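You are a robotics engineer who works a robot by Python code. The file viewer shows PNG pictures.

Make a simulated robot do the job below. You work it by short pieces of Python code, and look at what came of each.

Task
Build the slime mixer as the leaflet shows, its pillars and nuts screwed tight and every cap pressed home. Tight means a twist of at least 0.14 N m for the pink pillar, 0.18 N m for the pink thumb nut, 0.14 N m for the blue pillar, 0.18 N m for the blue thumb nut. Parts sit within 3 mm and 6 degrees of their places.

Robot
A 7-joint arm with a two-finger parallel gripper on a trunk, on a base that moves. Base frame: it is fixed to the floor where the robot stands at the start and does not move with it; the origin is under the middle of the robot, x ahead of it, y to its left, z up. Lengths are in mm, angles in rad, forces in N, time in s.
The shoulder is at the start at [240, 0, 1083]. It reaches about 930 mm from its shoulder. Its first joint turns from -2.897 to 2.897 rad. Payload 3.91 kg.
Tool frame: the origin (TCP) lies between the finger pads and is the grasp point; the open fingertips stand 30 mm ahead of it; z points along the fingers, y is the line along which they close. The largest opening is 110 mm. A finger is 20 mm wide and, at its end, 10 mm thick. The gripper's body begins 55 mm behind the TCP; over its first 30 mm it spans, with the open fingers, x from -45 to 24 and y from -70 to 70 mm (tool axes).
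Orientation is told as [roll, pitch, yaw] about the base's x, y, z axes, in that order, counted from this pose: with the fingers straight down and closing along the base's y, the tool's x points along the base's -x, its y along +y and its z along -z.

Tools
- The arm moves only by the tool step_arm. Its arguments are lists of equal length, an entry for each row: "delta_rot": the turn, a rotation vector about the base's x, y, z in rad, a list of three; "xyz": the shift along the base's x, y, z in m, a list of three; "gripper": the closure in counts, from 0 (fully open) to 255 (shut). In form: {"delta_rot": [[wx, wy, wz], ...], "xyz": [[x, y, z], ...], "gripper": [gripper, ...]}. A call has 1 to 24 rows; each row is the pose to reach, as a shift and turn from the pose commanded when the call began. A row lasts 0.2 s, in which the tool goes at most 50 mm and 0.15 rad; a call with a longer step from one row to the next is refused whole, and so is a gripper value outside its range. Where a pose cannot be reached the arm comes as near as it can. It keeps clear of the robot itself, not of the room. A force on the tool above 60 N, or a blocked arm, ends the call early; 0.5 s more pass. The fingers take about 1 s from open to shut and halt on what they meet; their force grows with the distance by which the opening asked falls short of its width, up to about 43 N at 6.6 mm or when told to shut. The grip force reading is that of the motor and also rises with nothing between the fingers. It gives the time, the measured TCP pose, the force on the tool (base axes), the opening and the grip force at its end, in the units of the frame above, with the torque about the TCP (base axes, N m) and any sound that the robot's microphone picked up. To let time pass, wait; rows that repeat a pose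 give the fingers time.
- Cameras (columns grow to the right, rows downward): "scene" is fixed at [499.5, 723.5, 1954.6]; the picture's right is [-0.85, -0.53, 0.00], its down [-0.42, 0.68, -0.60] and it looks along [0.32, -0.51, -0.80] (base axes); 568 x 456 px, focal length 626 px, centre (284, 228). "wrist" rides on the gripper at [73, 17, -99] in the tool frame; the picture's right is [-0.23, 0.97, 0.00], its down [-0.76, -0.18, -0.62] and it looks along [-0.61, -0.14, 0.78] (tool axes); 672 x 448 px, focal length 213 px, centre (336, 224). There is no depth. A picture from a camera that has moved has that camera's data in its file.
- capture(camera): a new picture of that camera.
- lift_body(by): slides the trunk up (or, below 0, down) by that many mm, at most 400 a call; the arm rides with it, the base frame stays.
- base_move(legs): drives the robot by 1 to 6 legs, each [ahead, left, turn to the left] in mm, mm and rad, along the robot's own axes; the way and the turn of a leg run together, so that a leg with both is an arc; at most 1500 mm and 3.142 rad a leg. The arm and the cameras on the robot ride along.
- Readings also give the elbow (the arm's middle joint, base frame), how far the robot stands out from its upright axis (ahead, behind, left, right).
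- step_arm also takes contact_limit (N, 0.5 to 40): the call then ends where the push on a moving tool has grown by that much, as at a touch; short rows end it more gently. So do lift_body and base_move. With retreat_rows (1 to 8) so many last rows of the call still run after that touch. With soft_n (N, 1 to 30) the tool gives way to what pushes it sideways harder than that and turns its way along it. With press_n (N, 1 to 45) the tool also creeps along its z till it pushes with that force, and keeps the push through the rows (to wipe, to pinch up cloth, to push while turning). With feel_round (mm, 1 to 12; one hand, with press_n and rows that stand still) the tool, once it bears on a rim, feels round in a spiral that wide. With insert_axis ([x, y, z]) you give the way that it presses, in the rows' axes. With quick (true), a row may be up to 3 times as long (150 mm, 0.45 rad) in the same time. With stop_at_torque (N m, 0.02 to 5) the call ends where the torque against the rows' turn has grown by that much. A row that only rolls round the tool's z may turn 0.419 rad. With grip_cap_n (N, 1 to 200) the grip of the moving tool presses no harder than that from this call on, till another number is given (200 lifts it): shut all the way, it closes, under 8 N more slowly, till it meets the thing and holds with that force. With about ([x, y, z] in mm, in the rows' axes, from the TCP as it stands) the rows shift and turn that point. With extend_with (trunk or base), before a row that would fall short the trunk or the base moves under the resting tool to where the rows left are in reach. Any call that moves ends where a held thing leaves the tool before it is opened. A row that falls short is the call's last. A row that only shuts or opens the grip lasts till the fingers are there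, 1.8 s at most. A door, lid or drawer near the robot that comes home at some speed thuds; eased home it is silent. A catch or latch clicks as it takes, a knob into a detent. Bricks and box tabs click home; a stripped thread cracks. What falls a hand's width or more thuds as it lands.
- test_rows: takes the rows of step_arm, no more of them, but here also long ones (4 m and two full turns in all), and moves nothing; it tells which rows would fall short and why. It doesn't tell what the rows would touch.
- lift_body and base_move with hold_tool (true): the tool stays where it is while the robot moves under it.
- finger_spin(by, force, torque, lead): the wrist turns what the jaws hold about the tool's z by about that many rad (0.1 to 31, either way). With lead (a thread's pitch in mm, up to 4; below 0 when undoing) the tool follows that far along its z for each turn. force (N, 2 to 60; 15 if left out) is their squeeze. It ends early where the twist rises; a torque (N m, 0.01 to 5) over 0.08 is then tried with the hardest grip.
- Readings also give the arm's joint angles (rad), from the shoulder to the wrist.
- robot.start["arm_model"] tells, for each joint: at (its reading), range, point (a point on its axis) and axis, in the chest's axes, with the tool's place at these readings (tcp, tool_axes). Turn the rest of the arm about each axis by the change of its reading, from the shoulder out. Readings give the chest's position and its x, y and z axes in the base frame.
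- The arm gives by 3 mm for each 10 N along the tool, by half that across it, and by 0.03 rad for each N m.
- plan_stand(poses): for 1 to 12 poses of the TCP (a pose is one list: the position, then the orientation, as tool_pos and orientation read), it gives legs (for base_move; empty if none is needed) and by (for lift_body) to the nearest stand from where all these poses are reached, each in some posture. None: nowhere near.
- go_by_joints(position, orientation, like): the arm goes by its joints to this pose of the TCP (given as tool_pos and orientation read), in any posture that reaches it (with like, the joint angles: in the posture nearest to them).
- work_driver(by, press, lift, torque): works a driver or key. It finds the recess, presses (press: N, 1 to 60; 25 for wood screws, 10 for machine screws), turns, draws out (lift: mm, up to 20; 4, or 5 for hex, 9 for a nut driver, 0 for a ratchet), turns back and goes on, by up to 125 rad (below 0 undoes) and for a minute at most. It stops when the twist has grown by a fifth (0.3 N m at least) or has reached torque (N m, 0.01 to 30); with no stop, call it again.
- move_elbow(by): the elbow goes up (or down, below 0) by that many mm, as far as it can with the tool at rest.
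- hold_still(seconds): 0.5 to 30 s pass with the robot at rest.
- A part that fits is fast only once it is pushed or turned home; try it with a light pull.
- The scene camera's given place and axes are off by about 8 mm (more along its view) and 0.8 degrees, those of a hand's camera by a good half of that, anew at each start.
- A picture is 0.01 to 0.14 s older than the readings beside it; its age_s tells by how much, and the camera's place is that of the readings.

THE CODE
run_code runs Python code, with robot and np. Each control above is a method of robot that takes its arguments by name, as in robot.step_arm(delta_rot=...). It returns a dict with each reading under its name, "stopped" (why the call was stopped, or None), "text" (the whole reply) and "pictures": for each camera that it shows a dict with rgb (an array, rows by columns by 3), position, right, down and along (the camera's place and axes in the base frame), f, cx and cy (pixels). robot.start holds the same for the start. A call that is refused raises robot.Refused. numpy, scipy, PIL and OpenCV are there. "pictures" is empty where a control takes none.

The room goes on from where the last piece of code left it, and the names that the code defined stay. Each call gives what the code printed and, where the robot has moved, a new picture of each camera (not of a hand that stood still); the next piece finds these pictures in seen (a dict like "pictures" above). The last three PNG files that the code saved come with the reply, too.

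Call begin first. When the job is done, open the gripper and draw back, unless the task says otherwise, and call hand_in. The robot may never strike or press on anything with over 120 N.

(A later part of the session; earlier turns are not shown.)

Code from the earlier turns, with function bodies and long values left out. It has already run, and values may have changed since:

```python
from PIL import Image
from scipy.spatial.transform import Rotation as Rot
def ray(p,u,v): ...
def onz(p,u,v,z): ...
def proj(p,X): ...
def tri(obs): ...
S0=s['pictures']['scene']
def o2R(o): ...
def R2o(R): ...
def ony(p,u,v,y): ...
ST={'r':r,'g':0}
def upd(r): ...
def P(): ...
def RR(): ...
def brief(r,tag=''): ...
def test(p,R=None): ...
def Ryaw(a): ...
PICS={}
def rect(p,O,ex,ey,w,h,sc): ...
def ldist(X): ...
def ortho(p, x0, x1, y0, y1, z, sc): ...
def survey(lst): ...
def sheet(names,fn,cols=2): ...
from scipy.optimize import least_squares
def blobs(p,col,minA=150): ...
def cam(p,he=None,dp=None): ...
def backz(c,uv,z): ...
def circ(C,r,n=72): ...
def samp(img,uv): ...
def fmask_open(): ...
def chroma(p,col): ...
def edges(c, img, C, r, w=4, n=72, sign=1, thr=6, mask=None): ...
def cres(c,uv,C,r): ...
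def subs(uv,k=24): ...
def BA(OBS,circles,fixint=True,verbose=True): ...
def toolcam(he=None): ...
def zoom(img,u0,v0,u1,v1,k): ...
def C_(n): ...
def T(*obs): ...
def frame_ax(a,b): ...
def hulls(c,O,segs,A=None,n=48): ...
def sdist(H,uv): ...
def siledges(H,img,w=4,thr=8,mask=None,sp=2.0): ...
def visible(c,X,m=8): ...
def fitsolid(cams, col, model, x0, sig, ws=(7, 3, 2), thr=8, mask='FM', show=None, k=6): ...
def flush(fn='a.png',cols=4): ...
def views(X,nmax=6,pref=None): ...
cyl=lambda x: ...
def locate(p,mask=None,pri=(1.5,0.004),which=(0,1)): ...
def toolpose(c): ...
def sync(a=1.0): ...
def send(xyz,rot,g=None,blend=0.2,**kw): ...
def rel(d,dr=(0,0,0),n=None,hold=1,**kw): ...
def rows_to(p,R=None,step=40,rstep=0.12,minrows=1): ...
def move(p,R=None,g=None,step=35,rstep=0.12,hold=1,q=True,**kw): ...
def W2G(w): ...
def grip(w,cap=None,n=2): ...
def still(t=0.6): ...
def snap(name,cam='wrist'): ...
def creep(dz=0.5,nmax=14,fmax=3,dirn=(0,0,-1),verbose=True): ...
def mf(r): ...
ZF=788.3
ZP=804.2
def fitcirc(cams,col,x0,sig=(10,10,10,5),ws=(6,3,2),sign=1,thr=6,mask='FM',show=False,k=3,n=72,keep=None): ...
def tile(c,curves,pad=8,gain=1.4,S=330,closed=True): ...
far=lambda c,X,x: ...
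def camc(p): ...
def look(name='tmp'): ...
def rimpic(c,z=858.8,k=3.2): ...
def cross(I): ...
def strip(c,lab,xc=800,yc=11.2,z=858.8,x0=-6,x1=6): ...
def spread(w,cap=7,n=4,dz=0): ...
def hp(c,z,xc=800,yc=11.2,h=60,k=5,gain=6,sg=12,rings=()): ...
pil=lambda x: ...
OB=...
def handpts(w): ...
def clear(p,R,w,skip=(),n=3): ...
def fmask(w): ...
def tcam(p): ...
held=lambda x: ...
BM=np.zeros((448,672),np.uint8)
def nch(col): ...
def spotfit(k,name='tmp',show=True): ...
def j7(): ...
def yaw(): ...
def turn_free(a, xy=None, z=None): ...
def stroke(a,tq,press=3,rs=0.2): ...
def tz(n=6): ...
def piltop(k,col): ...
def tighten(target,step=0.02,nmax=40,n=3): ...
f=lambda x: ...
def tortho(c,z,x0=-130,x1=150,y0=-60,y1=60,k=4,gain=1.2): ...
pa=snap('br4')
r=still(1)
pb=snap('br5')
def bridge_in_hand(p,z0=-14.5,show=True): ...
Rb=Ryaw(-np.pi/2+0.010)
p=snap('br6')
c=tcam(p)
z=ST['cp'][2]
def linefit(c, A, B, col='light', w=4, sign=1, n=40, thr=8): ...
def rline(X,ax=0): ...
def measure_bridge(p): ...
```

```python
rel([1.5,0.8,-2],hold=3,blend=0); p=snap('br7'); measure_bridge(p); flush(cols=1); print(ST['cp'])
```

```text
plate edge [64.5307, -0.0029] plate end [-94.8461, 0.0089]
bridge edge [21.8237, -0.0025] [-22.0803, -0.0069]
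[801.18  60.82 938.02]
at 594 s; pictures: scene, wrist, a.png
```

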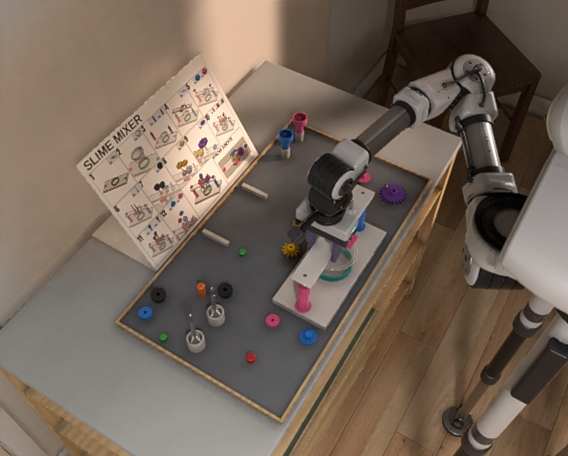

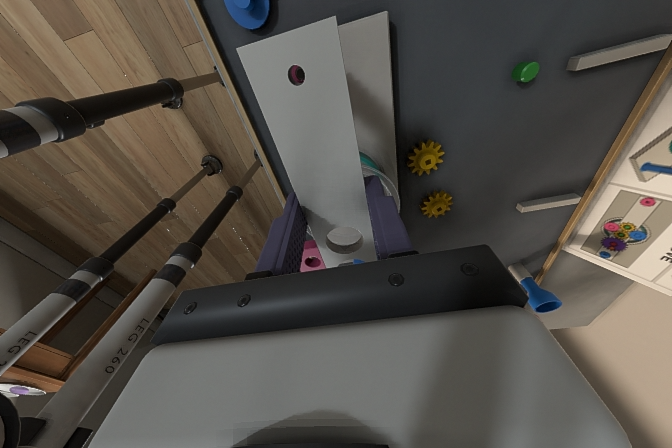

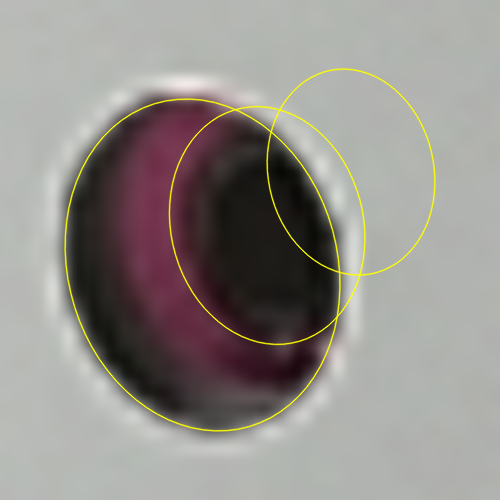

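```python
rel([0.2,0,-1],hold=1,blend=0)
o=creep(1.0,10,3.0)
```

```text
cp [801.38  60.82 936.02] rd [800.4, 61.0, 937.1] F [-0.12  0.01 -1.71] T [0.09, 0.01, 0.01]
  cp [801.38  60.82 935.02] rd [800.8, 61.9, 935.2] F [-0.28  0.27 -1.27] T [0.07, 0.0, 0.0]
  cp [801.38  60.82 934.02] rd [802.2, 61.1, 934.3] F [-0.42 -0.21 -1.  ] T [-0.15, 0.0, -0.2]
  cp [801.38  60.82 933.02] rd [800.7, 61.0, 932.0] F [-1.04  0.12  0.13] T [-0.26, 0.04, -0.23]
  cp [801.38  60.82 932.02] rd [801.4, 60.5, 932.0] F [-1.34 -0.41  0.67] T [-0.31, 0.07, -0.32]
  cp [801.38  60.82 931.02] rd [799.9, 60.5, 932.0] F [-1.77  0.34 -1.32] T [0.07, 0.04, -0.33]
  cp [801.38  60.82 930.02] rd [801.8, 60.7, 929.4] F [-1.99 -0.54 -1.03] T [0.01, 0.04, -0.27]
  cp [801.38  60.82 929.02] rd [801.8, 60.6, 929.4] F [-1.86  0.13 -1.05] T [0.0, 0.02, -0.27]
  cp [801.38  60.82 928.02] rd [800.9, 60.9, 928.5] F [-1.91  0.41 -1.03] T [0.04, 0.02, -0.21]
  cp [801.38  60.82 927.02] rd [800.7, 59.8, 927.3] F [-1.25 -0.07 -1.54] T [0.07, 0.09, -0.27]
at 604 s; pictures: scene, wrist
```

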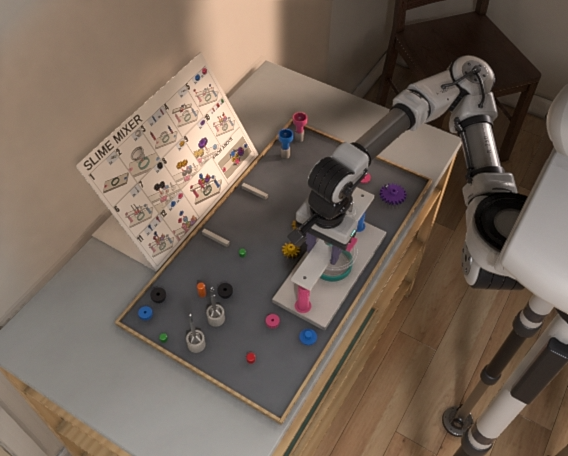

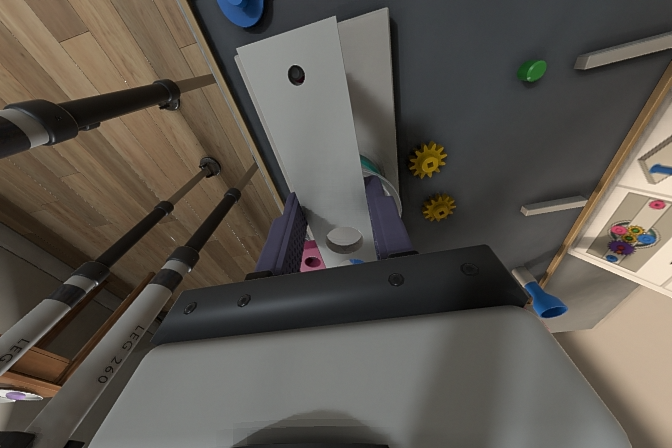

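```python
r=rel([-0.5,0,0],[0,0,-0.005],hold=3,blend=0); brief(r)
r=rel([0,0,-11],n=6,hold=3,blend=0); brief(r)
o=creep(0.8,10,2.8)
```

```text
t 604.7 p [802.5, 60.8, 926.4] o [0.001, 0.006, -1.563] F [0.2, 0.9, -1.8] T [0.11, 0.0, -0.03] w 43.4 ff 42.7 stop None
    mean force: [-0.31, -0.07, -1.72] | joints allow a turn about the tool's z of: [3.316, -2.793]
 t 606.6 p [800.8, 59.9, 916.4] o [0.001, 0.006, -1.564] F [0.3, -0.2, -1.4] T [0.1, 0.02, -0.04] w 43.4 ff 42.6 stop None
    mean force: [0.15, 0.18, -1.65] | joints allow a turn about the tool's z of: [3.316, -2.793]
  cp [800.88  60.82 915.22] rd [800.9, 60.0, 915.9] F [ 0.17  0.11 -1.61] T [0.09, -0.03, 0.01]
  cp [800.88  60.82 914.42] rd [801.2, 60.4, 915.5] F [-0.1  -0.05 -1.05] T [0.07, 0.0, -0.06]
  cp [800.88  60.82 913.62] rd [801.6, 59.5, 913.0] F [-0.1  -0.14 -1.27] T [0.04, -0.01, -0.04]
  cp [800.88  60.82 912.82] rd [801.6, 59.6, 912.6] F [ 0.09  0.01 -1.17] T [0.05, 0.0, -0.03]
  cp [800.88  60.82 912.02] rd [800.0, 58.5, 912.1] F [-0.07  0.89  0.06] T [-0.16, 0.04, 0.07]
  cp [800.88  60.82 911.22] rd [800.0, 58.5, 912.1] F [0.56 1.26 0.47] T [-0.15, 0.03, 0.04]
  cp [800.88  60.82 910.42] rd [800.2, 58.7, 912.1] F [-0.23 -0.81  3.03] T [-0.11, 0.09, -0.02]
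at 613 s; pictures: scene, wrist
```

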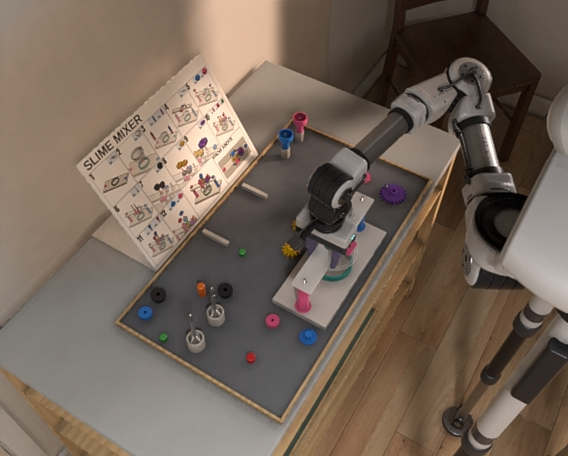

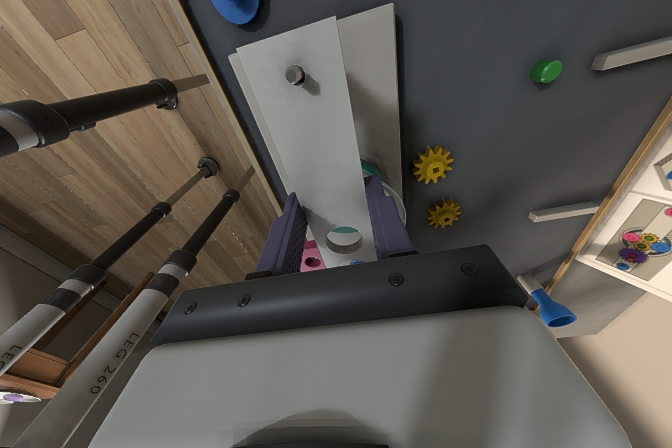

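```python
rel([0,0,1.2],blend=0); r=grip(70,n=2); brief(r); rel([0,0,70]); 
BOX={'bridge':(777,823,-130,152,898),'brk':(754,846,-6,28,898),'plate':(735,865,-135,156,805)}
OB['post']=(800.3,-56.5,12,932)
_clear=clear
def clear(p,R,w,skip=(),n=3):
    out=_clear(p,R,w,skip,20); X=handpts(w)@R.T+np.array(p)
    for k,(x0,x1,y0,y1,zt) in BOX.items():
        if k in skip: continue
        d=np.c_[np.maximum(x0-X[:,0],X[:,0]-x1),np.maximum(y0-X[:,1],X[:,1]-y1),X[:,2]-zt]
        dd=np.where(d.max(1)>0,np.linalg.norm(np.clip(d,0,None),axis=1),d.max(1)); out.append((round(float(dd.min()),1),k))
    return sorted(out)[:n]
move([830,100,990],Ryaw(-np.pi/2)); grip(110.2); move([837,190,960]); c=look('n0')
nut=lambda x:(np.array([x[0],x[1],0]),[(ZF,x[3],x[2],x[3])])
print(fitsolid([c]+[C_(v) for v in ('d8','s1','c9','d0','d4','s2','closed0')],'pink',nut,[836.7,198,802.5,14],[3,3,3,1],show=True,k=4))
print(fitcirc([C_(v) for v in ('d8','s1','c9','d0','d4','s2','closed0')],lambda c:-chroma(c,'pink'),[836.7,198,802,3],show=True,k=4,thr=20,ws=(3,2)))
flush()
for t in (0,0.15,0.25,0.35): print(t,clear([836.7,198+28*np.sin(t),822],o2R([-t,0,0])@Rot.from_rotvec([0,0,np.pi/2]).as_matrix(),44))
print(R2o(o2R([0,0,0])@Rot.from_rotvec([0,0,np.pi/2]).as_matrix()))
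```

```text
t 614.8 p [800.2, 58.7, 912.1] o [-0.002, -0.001, -1.562] F [-1.5, 0.1, -0.9] T [-0.01, 0.0, -0.02] w 70.2 ff 0.0 stop None
    mean force: [0.14, -0.02, -0.03] | joints allow a turn about the tool's z of: [3.316, -2.793]
(array([837.36, 198.13, 803.26,  13.17]), np.float64(0.6334950839057214), [34, 46, 41, 55, 44, 34, 53, 47])
(array([836.21, 196.25, 804.32,   2.89]), 0.42, [72, 33, 72, 72, 72, 72, 72])
0 [(-3.0, 'pinkpil'), (1.0, 'bridge'), (29.5, 'wh1')]
0.15 [(13.9, 'bridge'), (14.0, 'pinkpil'), (26.4, 'wh1')]
0.25 [(22.9, 'bridge'), (26.3, 'wh1'), (26.7, 'pinkpil')]
0.35 [(26.5, 'wh1'), (31.9, 'plate'), (32.2, 'bridge')]
[ 0.    0.   -1.57]
at 619 s; pictures: scene, wrist, a.png
```

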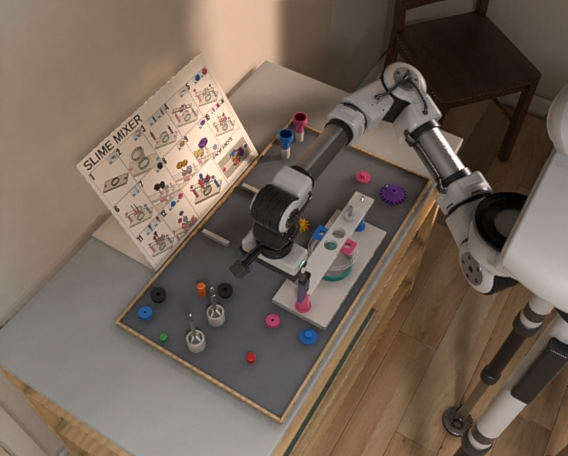

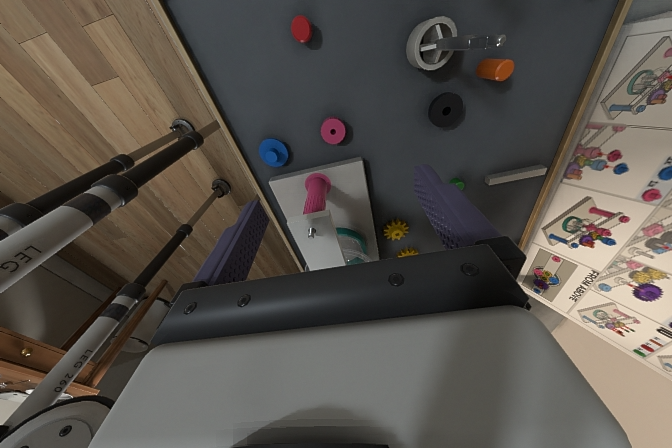

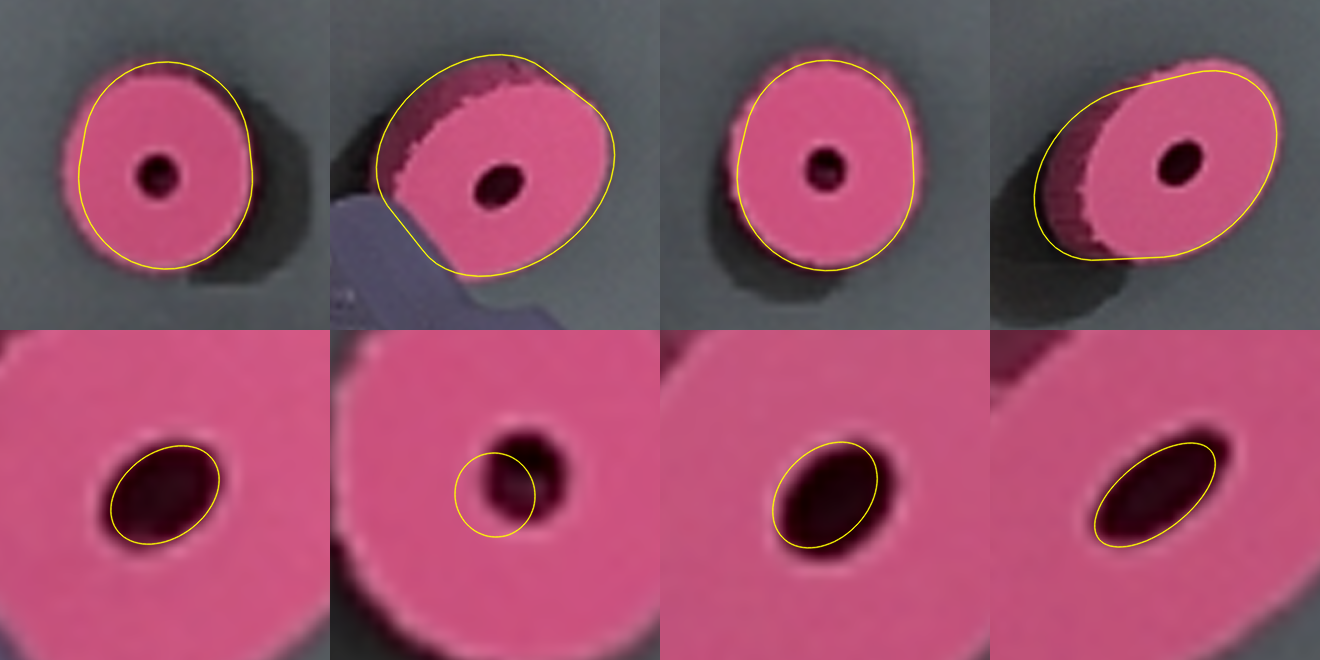

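```python
def Rtilt(yw,rv): return Rot.from_rotvec(rv).as_matrix()@Ryaw(yw)
Rt=Rtilt(-np.pi/2,[-0.25,0,0]); zt=Rt[:,2]
G=np.array([836.3,204.3,821.3])
print(clear(G,Rt,46),clear(G-60*zt,Rt,46),clear(G+[0,42,0],Rt,46),test(G-110*zt,Rt))
grip(46); move(G-130*zt,Rt); move(G-30*zt,Rt,step=15,q=False)
c=look('n1'); x,e,ne=fitsolid([c],nch('pink'),nut,[836.3,198,802.5,14],[3,3,.5,.3],mask=BM,show=True); print(x,e,ne)
G[:2]=x[:2]+[0,6.3]
move(G,Rt,step=6,contact_limit=4,q=False)
flush(cols=1)
```

```text
[(22.3, 'bridge'), (25.8, 'pinkpil'), (26.7, 'wh1')] [(34.7, 'wh1'), (50.0, 'bridge'), (52.9, 'pinkpil')] [(26.7, 'wh1'), (30.6, 'wh2'), (47.4, 'wh1cup')] every row is in reach
 t 623.3 p [835.2, 212.4, 852.1] o [0.004, -0.25, -1.573] F [-0.4, -0.2, 0.1] T [0.02, -0.03, -0.03] w 45.7 ff 0.1 stop None
    joints allow a turn about the tool's z of: [2.967, -2.967]
[838.25 193.3  797.91  15.08] 0.25694519823593964 [57]
 t 625.0 p [837.2, 198.1, 820.8] o [0.004, -0.25, -1.573] F [-0.2, -0.4, 0.4] T [-0.03, -0.04, 0.02] w 45.7 ff 0.0 stop None
    joints allow a turn about the tool's z of: [2.967, -2.967]
at 625 s; pictures: scene, wrist, a.png
```

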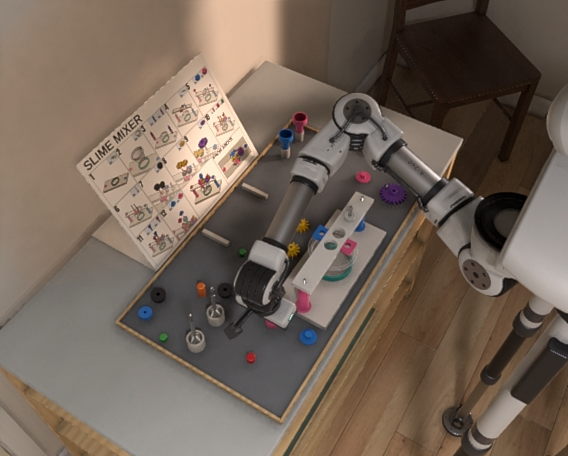

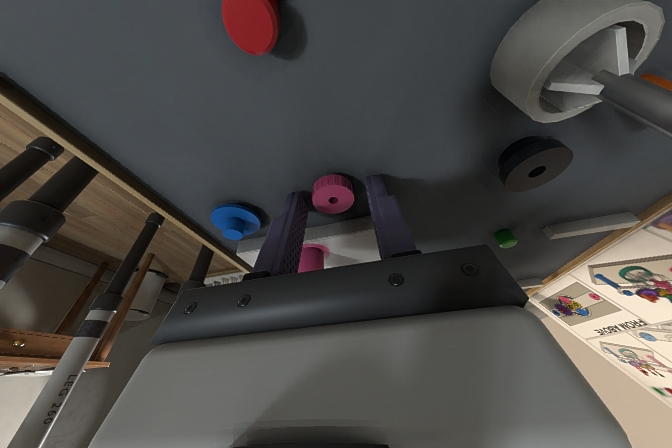

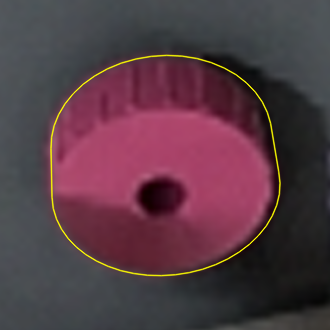

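```python
c2=look('n2'); cs=[camc(PICS['n0']),camc(PICS['n1']),c2]
print(fitcirc(cs,lambda c:-chroma(c,'pink'),[836.7,197,802,3],show=True,k=3,thr=15,ws=(5,3,2)))
print(fitsolid(cs,'pink',nut,[836.7,197,802,14],[3,3,3,1],mask=BM,show=True,k=3))
flush(cols=3)
```

```text
(array([837.15, 198.62, 802.06,   2.45]), 0.48, [72, 49, 43])
(array([837.16, 194.72, 798.74,  14.5 ]), np.float64(0.39707174958431324), [21, 57, 63])
at 625 s; pictures: a.png
```

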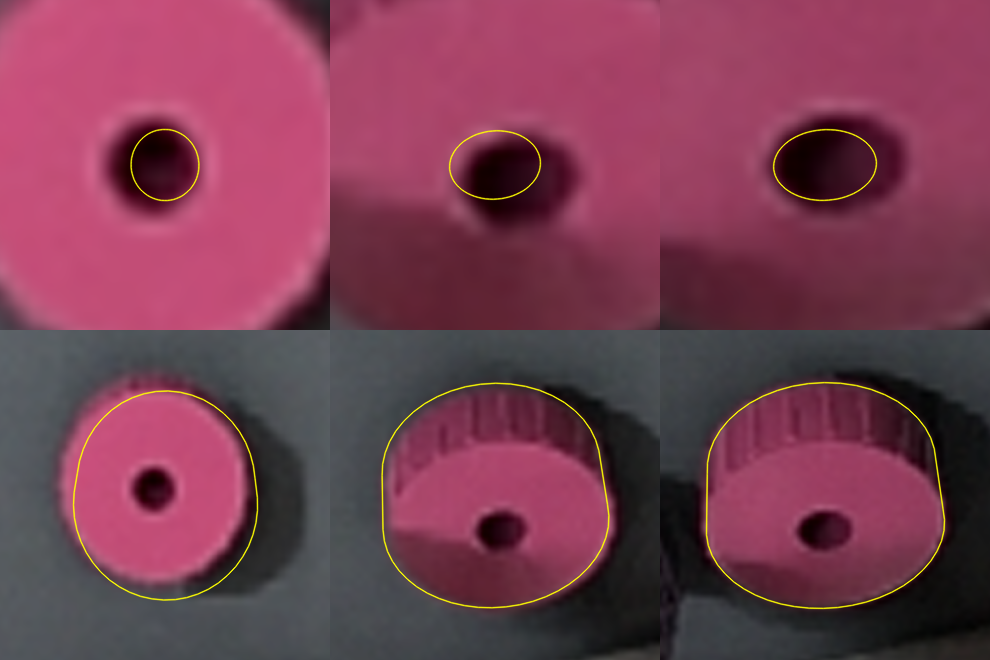

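```python
move([837,203.8,821.3],Rt,step=4)
r=grip(0,cap=15,n=2); brief(r)
rel([0,0,4]); rel([0,42,0],n=4); r=rel([0,0,-3],n=3); o=creep(0.5,5,1.5)
r=grip(46,cap=200,n=2); rel([0,0,50],n=3)
move([837,238,880],Ryaw(-np.pi/2)); print(clear([837,240,821],Ryaw(-np.pi/2),46))
c=look('n3')
nut=lambda x:(np.array([x[0],x[1],x[2]]),[(-10.2,14.1,0,14.1)])
print(fitsolid([c],'pink',nut,[837,240,802.3],[3,3,.05],mask=BM,show=True))
print(fitcirc([c],lambda c:-chroma(c,'pink'),[837,240,802.3,3],sig=(3,3,.02,.2),show=True,thr=15,ws=(5,3,2)))
flush(cols=2)
```

```text
t 627.8 p [837.7, 203.4, 822.2] o [0.004, -0.25, -1.573] F [0.2, -0.2, 1.0] T [0.0, -0.02, -0.02] w 27.1 ff 12.6 stop None
    mean force: [-0.01, -0.04, -0.14] | joints allow a turn about the tool's z of: [2.967, -2.967]
  cp [836.8  245.91 822.  ] rd [836.1, 246.2, 822.0] F [0.03 0.35 0.07] T [-0.01, -0.04, -0.03]
  cp [836.8  245.91 821.5 ] rd [836.5, 246.4, 822.2] F [0.26 0.11 1.52] T [-0.03, 0.0, 0.0]
[(26.0, 'wh1'), (34.2, 'bridge'), (37.5, 'pinkpil')]
(array([836.76, 240.3 , 802.3 ]), np.float64(0.1223557204900203), [47])
(array([836.77, 240.61, 802.3 ,   2.91]), 0.03, [72])
at 636 s; pictures: scene, wrist, a.png
```

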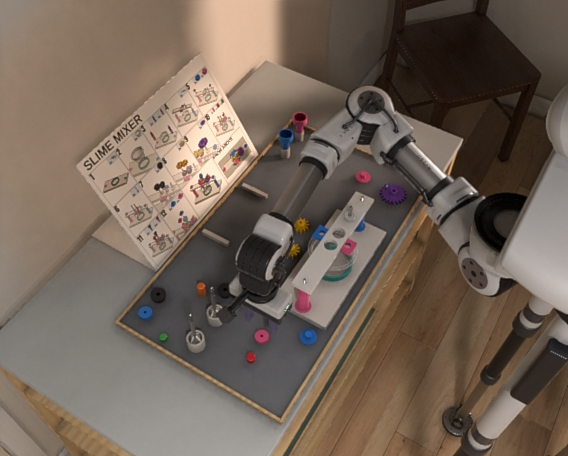

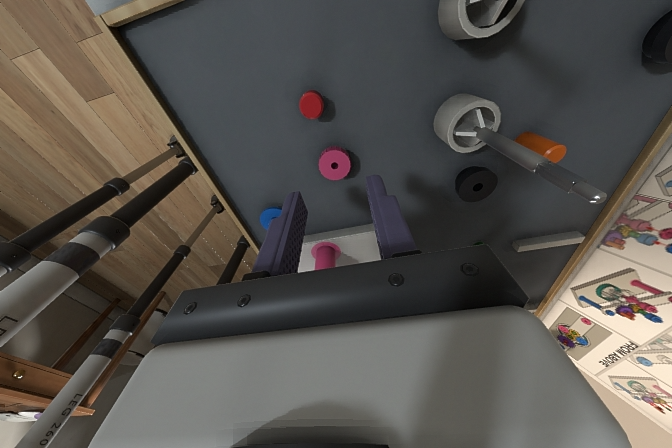

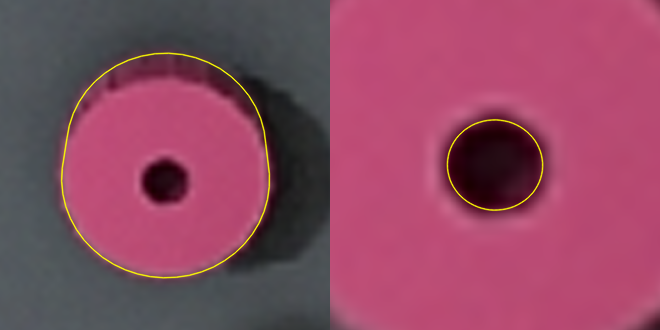

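```python
move([836.8,240.5,835],step=15); move([836.8,240.5,821.2],step=6)
c=look('n4'); x,e,ne=fitcirc([c],lambda c:-chroma(c,'pink'),[837,240.5,802.3,3],sig=(3,3,.02,.2),show=True,thr=15,ws=(4,2)); print(x,ST['cp'])
move([x[0],x[1],821.2],hold=2)
r=grip(0,cap=20,n=2); brief(r)
rel([0,0,5]); rel([0,0,140])
c=tcam(snap('n5')); h,e,ne=fitcirc([c],lambda c:-chroma(c,'pink'),[0,0,-18.9,3],sig=(3,3,.02,.2),show=True,thr=15,ws=(4,2),mask=BM); print(h)
move([800,136,966],Ryaw(0.0)); move([800,136,958],hold=2)
def studpic(p,X,zb=897.5):
    c=camc(p); tile(c,[circ([*X,zb],3.8),circ([*X,910],2.2),circ([*X,909],3)],pad=10)
p=snap('n6'); studpic(p,(800,136)); c=camc(p)
print(rline(linefit(c,[778,105,897.5],[778,148,897.5],w=3),1),rline(linefit(c,[781,151,897.5],[797,151,897.5],w=3),0),ST['cp'])
flush(cols=3)
```

```text
[835.88 240.05 802.3    3.04] [836.62 240.74 820.98]
 t 640.1 p [836.6, 240.4, 819.9] o [-0.001, 0.001, -1.57] F [0.0, 0.0, 0.2] T [-0.02, 0.01, 0.02] w 26.7 ff 21.5 stop None
    mean force: [0.0, 0.03, -0.05] | joints allow a turn about the tool's z of: [2.967, -2.967]
[ -0.56  -0.19 -18.9    2.96]
[778.8146, 0.0] [141.6823, 0.0121] [800.06 135.96 958.  ]
at 646 s; pictures: scene, wrist, a.png
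```

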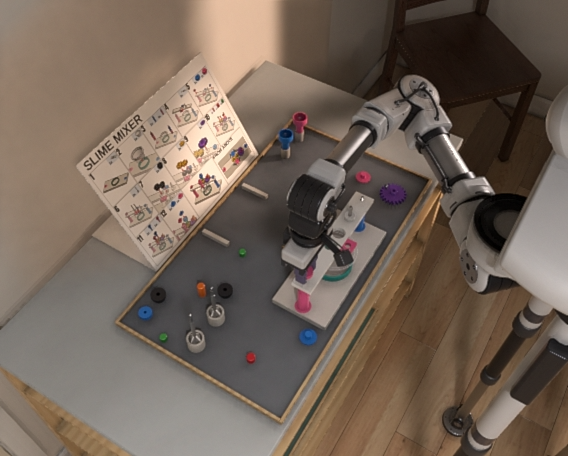

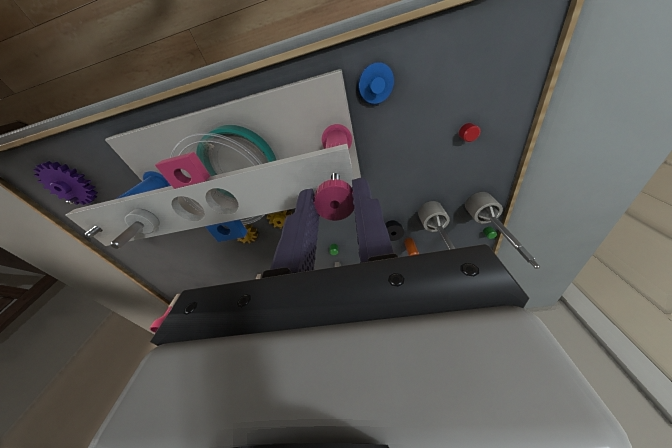

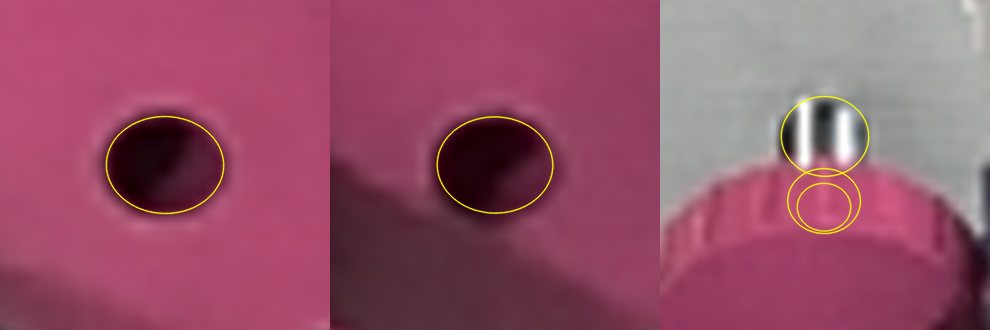

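```python
move([800.5,135.9,945],step=5)
o=creep(1.0,14,2.5)
```

```text
cp [800.56 135.78 944.08] rd [800.1, 135.7, 944.1] F [ 0.1   0.02 -0.01] T [0.03, 0.0, 0.02]
  cp [800.56 135.78 943.08] rd [800.4, 137.0, 941.8] F [ 0.24 -0.02 -0.44] T [-0.02, 0.0, 0.0]
  cp [800.56 135.78 942.08] rd [799.2, 135.7, 940.9] F [0.75 0.21 0.42] T [0.01, -0.02, 0.0]
  cp [800.56 135.78 941.08] rd [799.8, 135.4, 940.4] F [0.62 0.21 0.05] T [0.01, -0.02, -0.04]
  cp [800.56 135.78 940.08] rd [799.5, 137.1, 939.1] F [0.46 0.02 0.51] T [0.02, 0.0, 0.0]
  cp [800.56 135.78 939.08] rd [800.0, 135.9, 937.7] F [0.14 0.1  0.31] T [0.01, 0.01, 0.0]
  cp [800.56 135.78 938.08] rd [800.3, 136.4, 937.1] F [ 0.83 -0.02 -0.01] T [-0.01, 0.01, -0.01]
  cp [800.56 135.78 937.08] rd [800.4, 136.1, 936.5] F [0.37 0.19 0.02] T [-0.03, -0.02, -0.05]
  cp [800.56 135.78 936.08] rd [801.0, 135.6, 935.8] F [ 0.84  0.57 -0.24] T [0.04, 0.01, 0.01]
  cp [800.56 135.78 935.08] rd [800.0, 136.7, 934.8] F [ 2.48  2.01 -0.31] T [0.04, -0.04, 0.01]
at 656 s; pictures: scene, wrist
```

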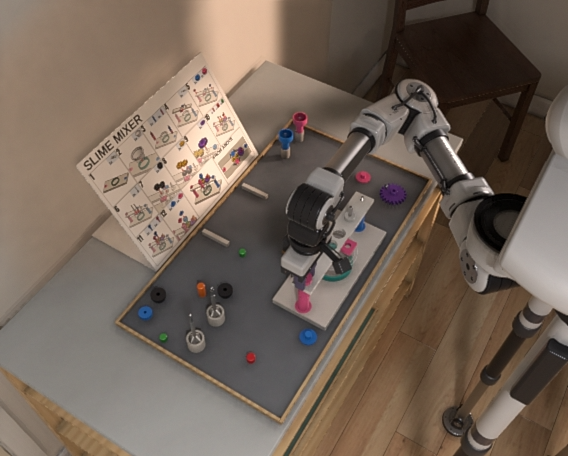

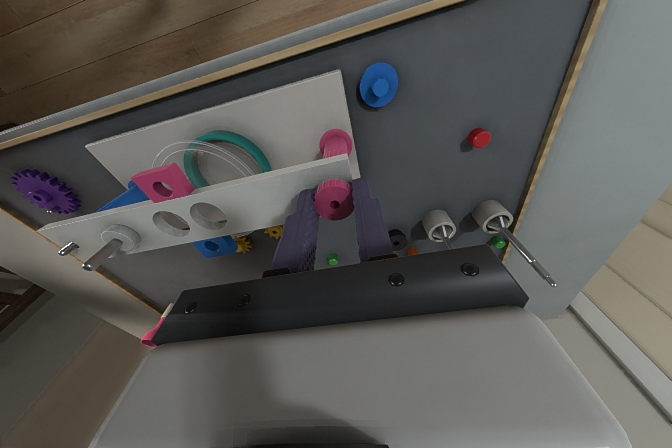

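```python
rel([0.3,0.3,0],blend=0)
r,d=stroke(3.8,0.1); brief(r); tot=d
XY=(800.4,136.1)
for i in range(8):
    grip(42,n=2); turn_free(j7()+2.45,xy=XY,z=931.5)
    c=look(); x,e,ne=fitcirc([c],'pink',[*XY,914,14.1],sig=(1,1,4,.05),thr=15,ws=(4,2),mask=BM,keep=lambda c,X,x:((X[:,:2]-x[:2])@(x[:2]-c['position'][:2])>-100))
    r=grip(0,cap=20,n=3); F0=mf(r)
    r,d=stroke(4.4,0.1); tot+=d; print(i,'top',x,'F0',F0,'tot %.2f'%tot,r['tool_pos'],r['ft_force'],r['torque'],r['stopped'])
    if r['stopped']: break
```

```text
t 660.9 p [800.1, 136.4, 932.9] o [0.003, -0.004, 2.486] F [-3.1, 0.8, 2.8] T [0.01, -0.02, 0.01] w 26.5 ff 21.1 stop None
    joints allow a turn about the tool's z of: [0.873, -5.236]
0 top [799.98 136.94 913.89  14.1 ] F0 [-0.58  1.12  0.11] tot 7.84 [799.5, 136.6, 930.5] [-1.3, 2.5, 2.6] [0.0, 0.05, 0.01] None
1 top [800.03 137.58 914.19  14.1 ] F0 [-2.06  0.85 -0.06] tot 12.05 [801.1, 136.3, 929.9] [-1.6, 1.6, 2.2] [0.01, 0.0, 0.07] None
2 top [800.47 137.61 915.11  14.1 ] F0 [-1.2   1.36 -0.1 ] tot 12.42 [799.7, 135.0, 928.4] [-0.6, 0.1, 0.4] [0.0, 0.03, -0.01] stopped in row 3: the torque grew by the amount asked; the commanded pose is now the measured one
at 692 s; pictures: scene, wrist
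```

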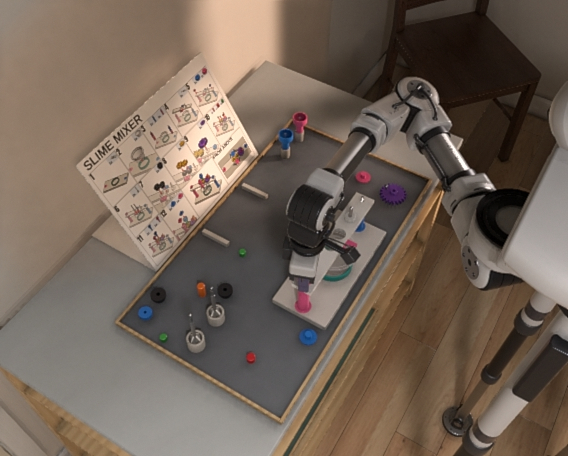

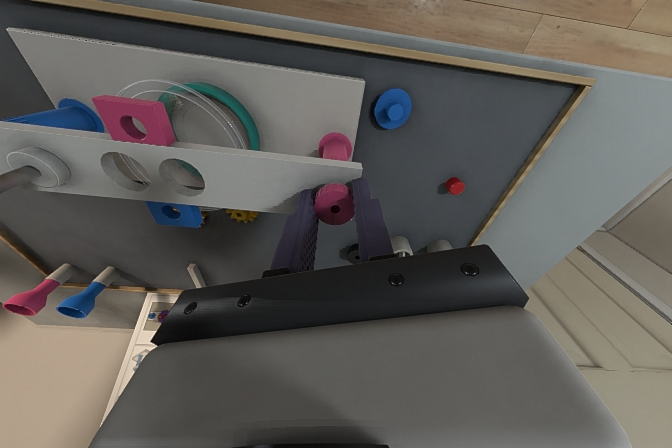

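```python
def nuttop(col,XY,z0=913,zt=934):
    grip(42,n=2); turn_free(j7()+2.45,xy=XY,z=zt); cs=[look('nt0')]
    turn_free(-3.0,xy=XY,z=zt); cs.append(look('nt1'))
    x,e,ne=fitcirc(cs,lambda c:-chroma(c,col),[*XY,z0,3],sig=(2,2,4,.1),show=True,thr=12,ws=(4,3,2),mask=BM)
    turn_free(3.0,xy=XY,z=zt)
    return x,e,ne
print(nuttop('pink',XY))
for n in ('nt0','nt1'):
    c=camc(PICS[n]); tile(c,[circ([*XY,911.5],14.1),circ([*XY,901.3],14.1)],pad=6)
flush(cols=2)
```

```text
(array([800.25, 135.74, 913.99,   3.01]), 0.04, [16, 72])
at 700 s; pictures: scene, wrist, a.png
```

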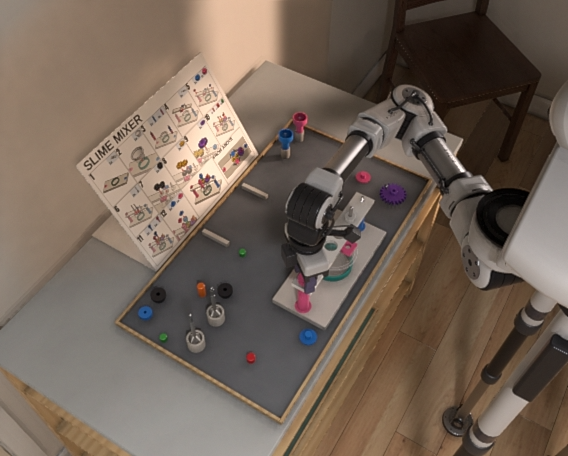

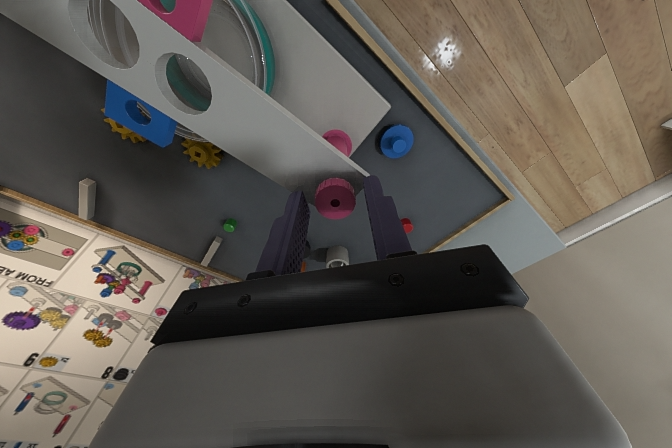

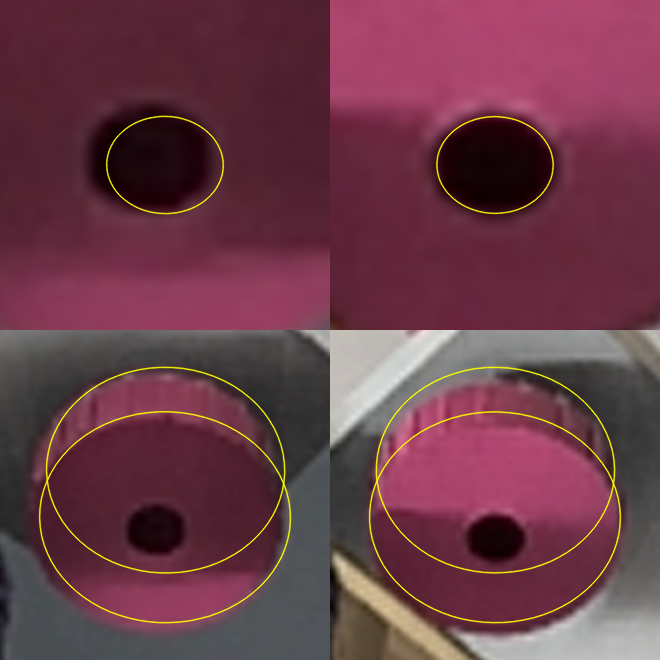

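```python
for i in range(6):
    if i: grip(42,n=2)
    turn_free(j7()+2.45,xy=XY,z=933.5)
    r=grip(0,cap=25,n=3); F0=mf(r); z0=P()[2]
    r,d=stroke(4.4,0.1,press=2); tot+=d; print(i,'F0',F0,'z0',z0,'tot %.2f'%tot,r['tool_pos'],r['ft_force'],r['torque'],r['stopped'])
    if r['stopped']: break
```

```text
0 F0 [1.12 0.25 0.08] z0 935.4 tot 16.65 [801.0, 134.6, 932.5] [1.4, -2.1, 3.5] [0.03, -0.02, 0.04] None
1 F0 [ 1.54 -0.67  0.23] z0 931.1 tot 20.87 [800.6, 136.9, 931.3] [-0.3, -3.9, 1.9] [-0.08, 0.02, 0.04] None
2 F0 [ 0.2  -0.38  0.21] z0 932.5 tot 24.21 [800.2, 135.9, 932.0] [0.2, -0.2, 0.5] [-0.01, 0.01, -0.06] stopped in row 18: the torque grew by the amount asked; the commanded pose is now the measured one
at 731 s; pictures: scene, wrist
```

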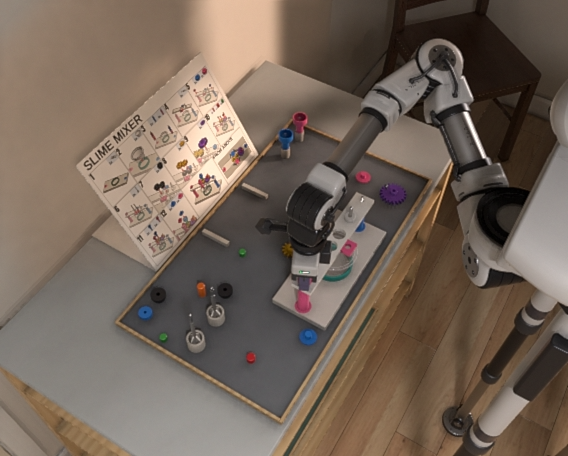

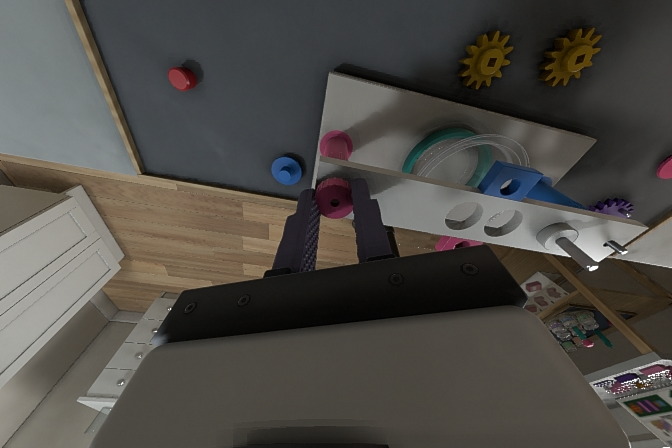

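```python
grip(0,cap=35,n=2)
tighten(0.21,0.03,12,n=3)
tighten(0.25,0.02,8,n=5)
```

```text
0.030 Tz 0.062 (0.07) yaw -2.721 F [ 0.24 -0.35 -0.29] []
0.060 Tz 0.058 (0.07) yaw -2.748 F [-0.53 -0.17 -0.53] []
0.090 Tz 0.060 (0.08) yaw -2.785 F [-0.06  0.28  0.15] []
0.120 Tz 0.060 (0.06) yaw -2.811 F [ 0.2   0.06 -0.01] []
0.150 Tz 0.062 (0.09) yaw -2.843 F [ 0.    0.16 -0.29] []
0.180 Tz 0.062 (0.11) yaw -2.871 F [0.11 0.16 0.26] []
0.210 Tz 0.092 (0.13) yaw -2.901 F [0.25 0.41 0.1 ] []
0.240 Tz 0.062 (0.07) yaw -2.928 F [ 0.33 -0.12  0.07] []
0.270 Tz 0.058 (0.11) yaw -2.961 F [0.34 0.1  0.25] []
0.300 Tz 0.057 (0.11) yaw -2.994 F [ 0.01 -0.06  0.05] []
0.330 Tz 0.082 (0.15) yaw -3.023 F [0.21 0.06 0.09] []
0.360 Tz 0.058 (0.10) yaw -3.048 F [-0.19  0.42  0.44] []
0.020 Tz 0.055 (0.08) yaw -3.067 F [-0.16  0.16  0.23] []
0.040 Tz 0.062 (0.08) yaw -3.095 F [ 2.05  1.28 -0.16] []
0.060 Tz 0.065 (0.12) yaw -3.111 F [ 2.48  1.73 -0.13] []
0.080 Tz 0.050 (0.08) yaw -3.130 F [0.5  0.22 0.35] []
0.100 Tz 0.063 (0.09) yaw 3.132 F [ 0.11 -0.05 -0.06] []
0.120 Tz 0.058 (0.11) yaw 3.115 F [0.38 0.07 0.31] []
0.140 Tz 0.063 (0.09) yaw 3.090 F [-0.04 -0.05 -0.03] []
0.160 Tz 0.075 (0.14) yaw 3.073 F [ 0.23 -0.12  0.19] []
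at 783 s; pictures: scene, wrist
```

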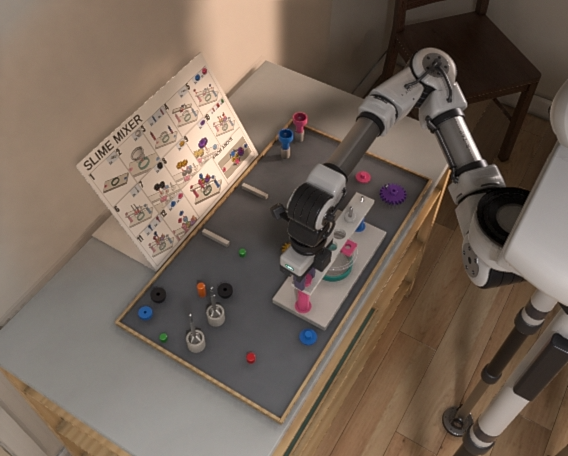

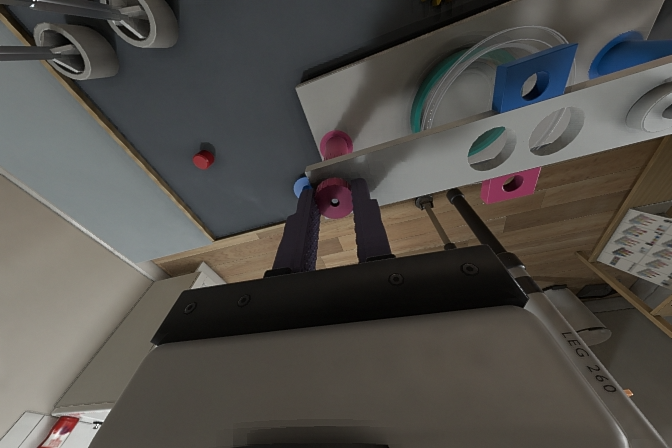

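```python
print(ST['r']['text'])
pa=snap('k0'); sa=snap('ks0','scene')
r=rel([0,0,0],[0,0,-0.1],n=2,hold=0,blend=0); brief(r)
for i in range(3): r=still(0.5); print(r['torque'],mf(r))
pb=snap('k1')
Image.fromarray(np.hstack([np.clip(zoom(p['rgb'],305,168,365,228,10)*2.2,0,255).astype(np.uint8) for p in (pa,pb)])).save('a.png')
Image.fromarray(np.hstack([zoom(p['rgb'],260,180,400,340,5) for p in (S0,sa)])).save('b.png')
```

```text
clock: 783.4
tool_pos: [799.7, 136.1, 933.1]
orientation: [-0.005, 0.004, 3.069]
ft_force: [-1.3, -0.6, -0.1]
mean force: [0.23, -0.12, 0.19]
torque: [0.02, 0.04, 0.06]
grip_width: 25.0
finger_force: 33.8
joint angles: [0.808, 1.899, -1.466, 2.349, -1.267, 1.408, 1.609]
elbow: [751.9, -220.8, 1185.0]
trunk travel left (down, up): [-579.0, 104.0]
robot x, y, heading: [255.3, 2.4, 0.004]
stands out: [646.0, 340.0, 340.0, 340.0]
chest position: [392.4, 0.6, 1064.9]
chest axes: [[1.0, 0.0003, 0.0], [-0.0003, 1.0, 0.0], [0.0, 0.0, 1.0]]
 t 784.2 p [799.7, 136.1, 933.1] o [-0.005, 0.005, 2.975] F [0.1, 0.0, 1.4] T [0.05, 0.03, 0.14] w 25.0 ff 33.6 stop None
    joints allow a turn about the tool's z of: [1.396, -4.712]
[0.0, -0.01, 0.14] [0.16 0.05 0.61]
[0.0, -0.02, 0.06] [ 0.08  0.19 -0.31]
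[0.03, 0.0, 0.06] [ 0.17  0.25 -0.03]
at 786 s; pictures: scene, wrist, a.png, b.png
```

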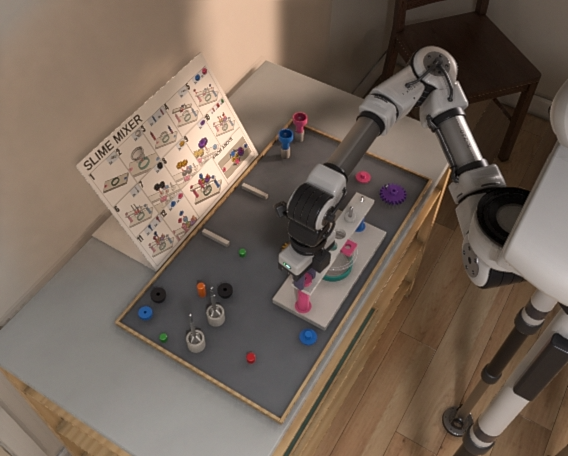

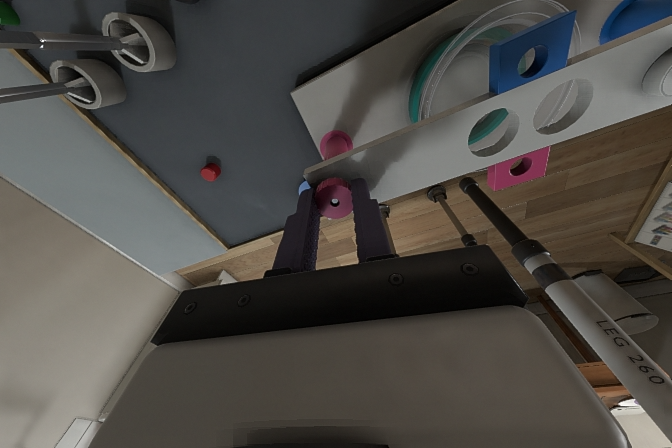

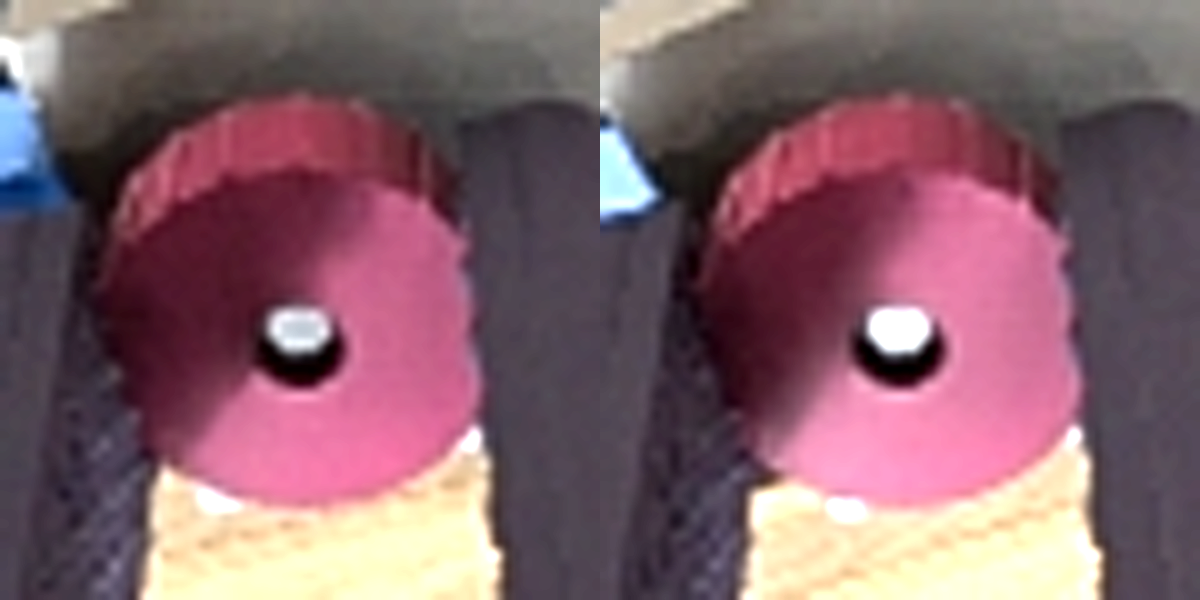

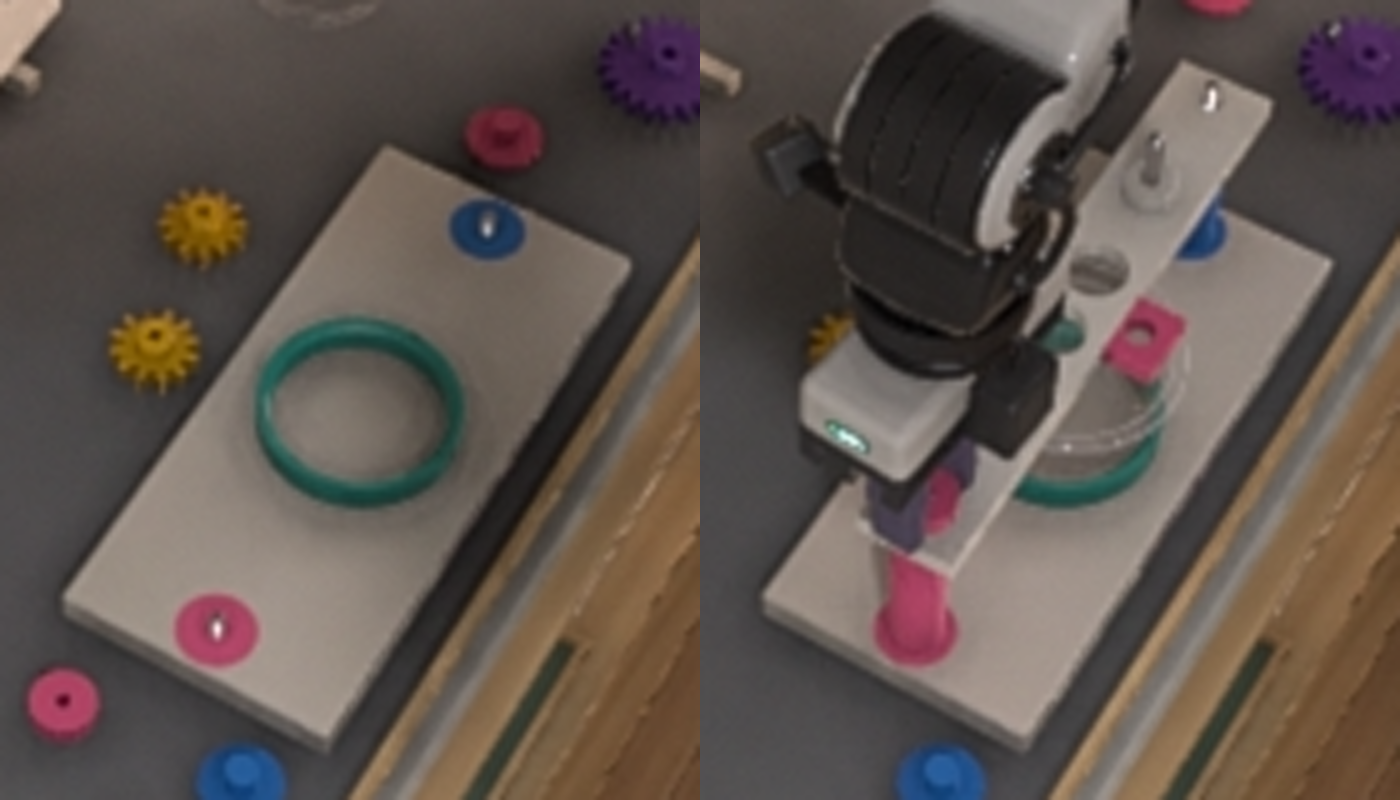

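```python
STD=('clock','tool_pos','orientation','ft_force','torque','grip_width','finger_force','joint angles','elbow','trunk travel left (down, up)','robot x, y, heading','stands out','chest position','chest axes','mean force',"joints allow a turn about the tool's z of")
def upd(r):
    if 'tool_pos' in r: ST['r']=r
    ex=[l for l in r['text'].split('\n') if l.split(':')[0] not in STD and not l.startswith('stopped')]
    if ex: print('   !!',r.get('clock'),ex)
    return r
def tstep(step=0.1,n=10,target=0.24,rows=2):
    for i in range(n):
        r=rel([0,0,0],[0,0,-step],n=rows,hold=0,blend=0); t=[r['torque'][2]]+[still(0.5)['torque'][2] for k in range(3)]
        print('yaw %.3f'%r['orientation'][2],t,r['ft_force'],r['tool_pos'][2],ST['r']['grip_width'])
        if np.mean(t[:2])>=target or r['stopped']: break
tstep(0.1,10)
```

```text
yaw 2.876 [0.17, 0.11, 0.04, 0.06] [-2.1, -2.1, -0.2] 933.1 25.0
yaw 2.779 [0.18, 0.15, 0.08, 0.05] [0.0, -0.5, 0.3] 933.1 25.0
yaw 2.673 [0.21, 0.04, 0.07, 0.07] [-0.5, 0.4, 0.0] 933.1 25.0
yaw 2.576 [0.16, 0.08, 0.09, 0.05] [-0.7, -0.9, 0.6] 933.1 25.0
yaw 2.473 [0.24, 0.07, 0.04, 0.07] [-0.1, 0.6, 1.2] 933.1 25.0
yaw 2.376 [0.2, 0.08, 0.08, 0.04] [0.3, -0.7, 0.4] 933.1 25.0
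yaw 2.273 [0.21, 0.08, 0.1, 0.07] [0.1, -0.3, 1.0] 933.1 25.0
yaw 2.177 [0.22, 0.11, 0.05, 0.04] [-0.2, 0.1, -0.2] 933.0 25.0
yaw 2.080 [0.28, 0.1, 0.08, 0.09] [-0.6, 0.7, 0.1] 933.0 25.0
yaw 1.978 [0.24, 0.12, 0.07, 0.04] [-0.5, -0.3, -0.4] 933.0 25.0
at 807 s; pictures: scene, wrist
```

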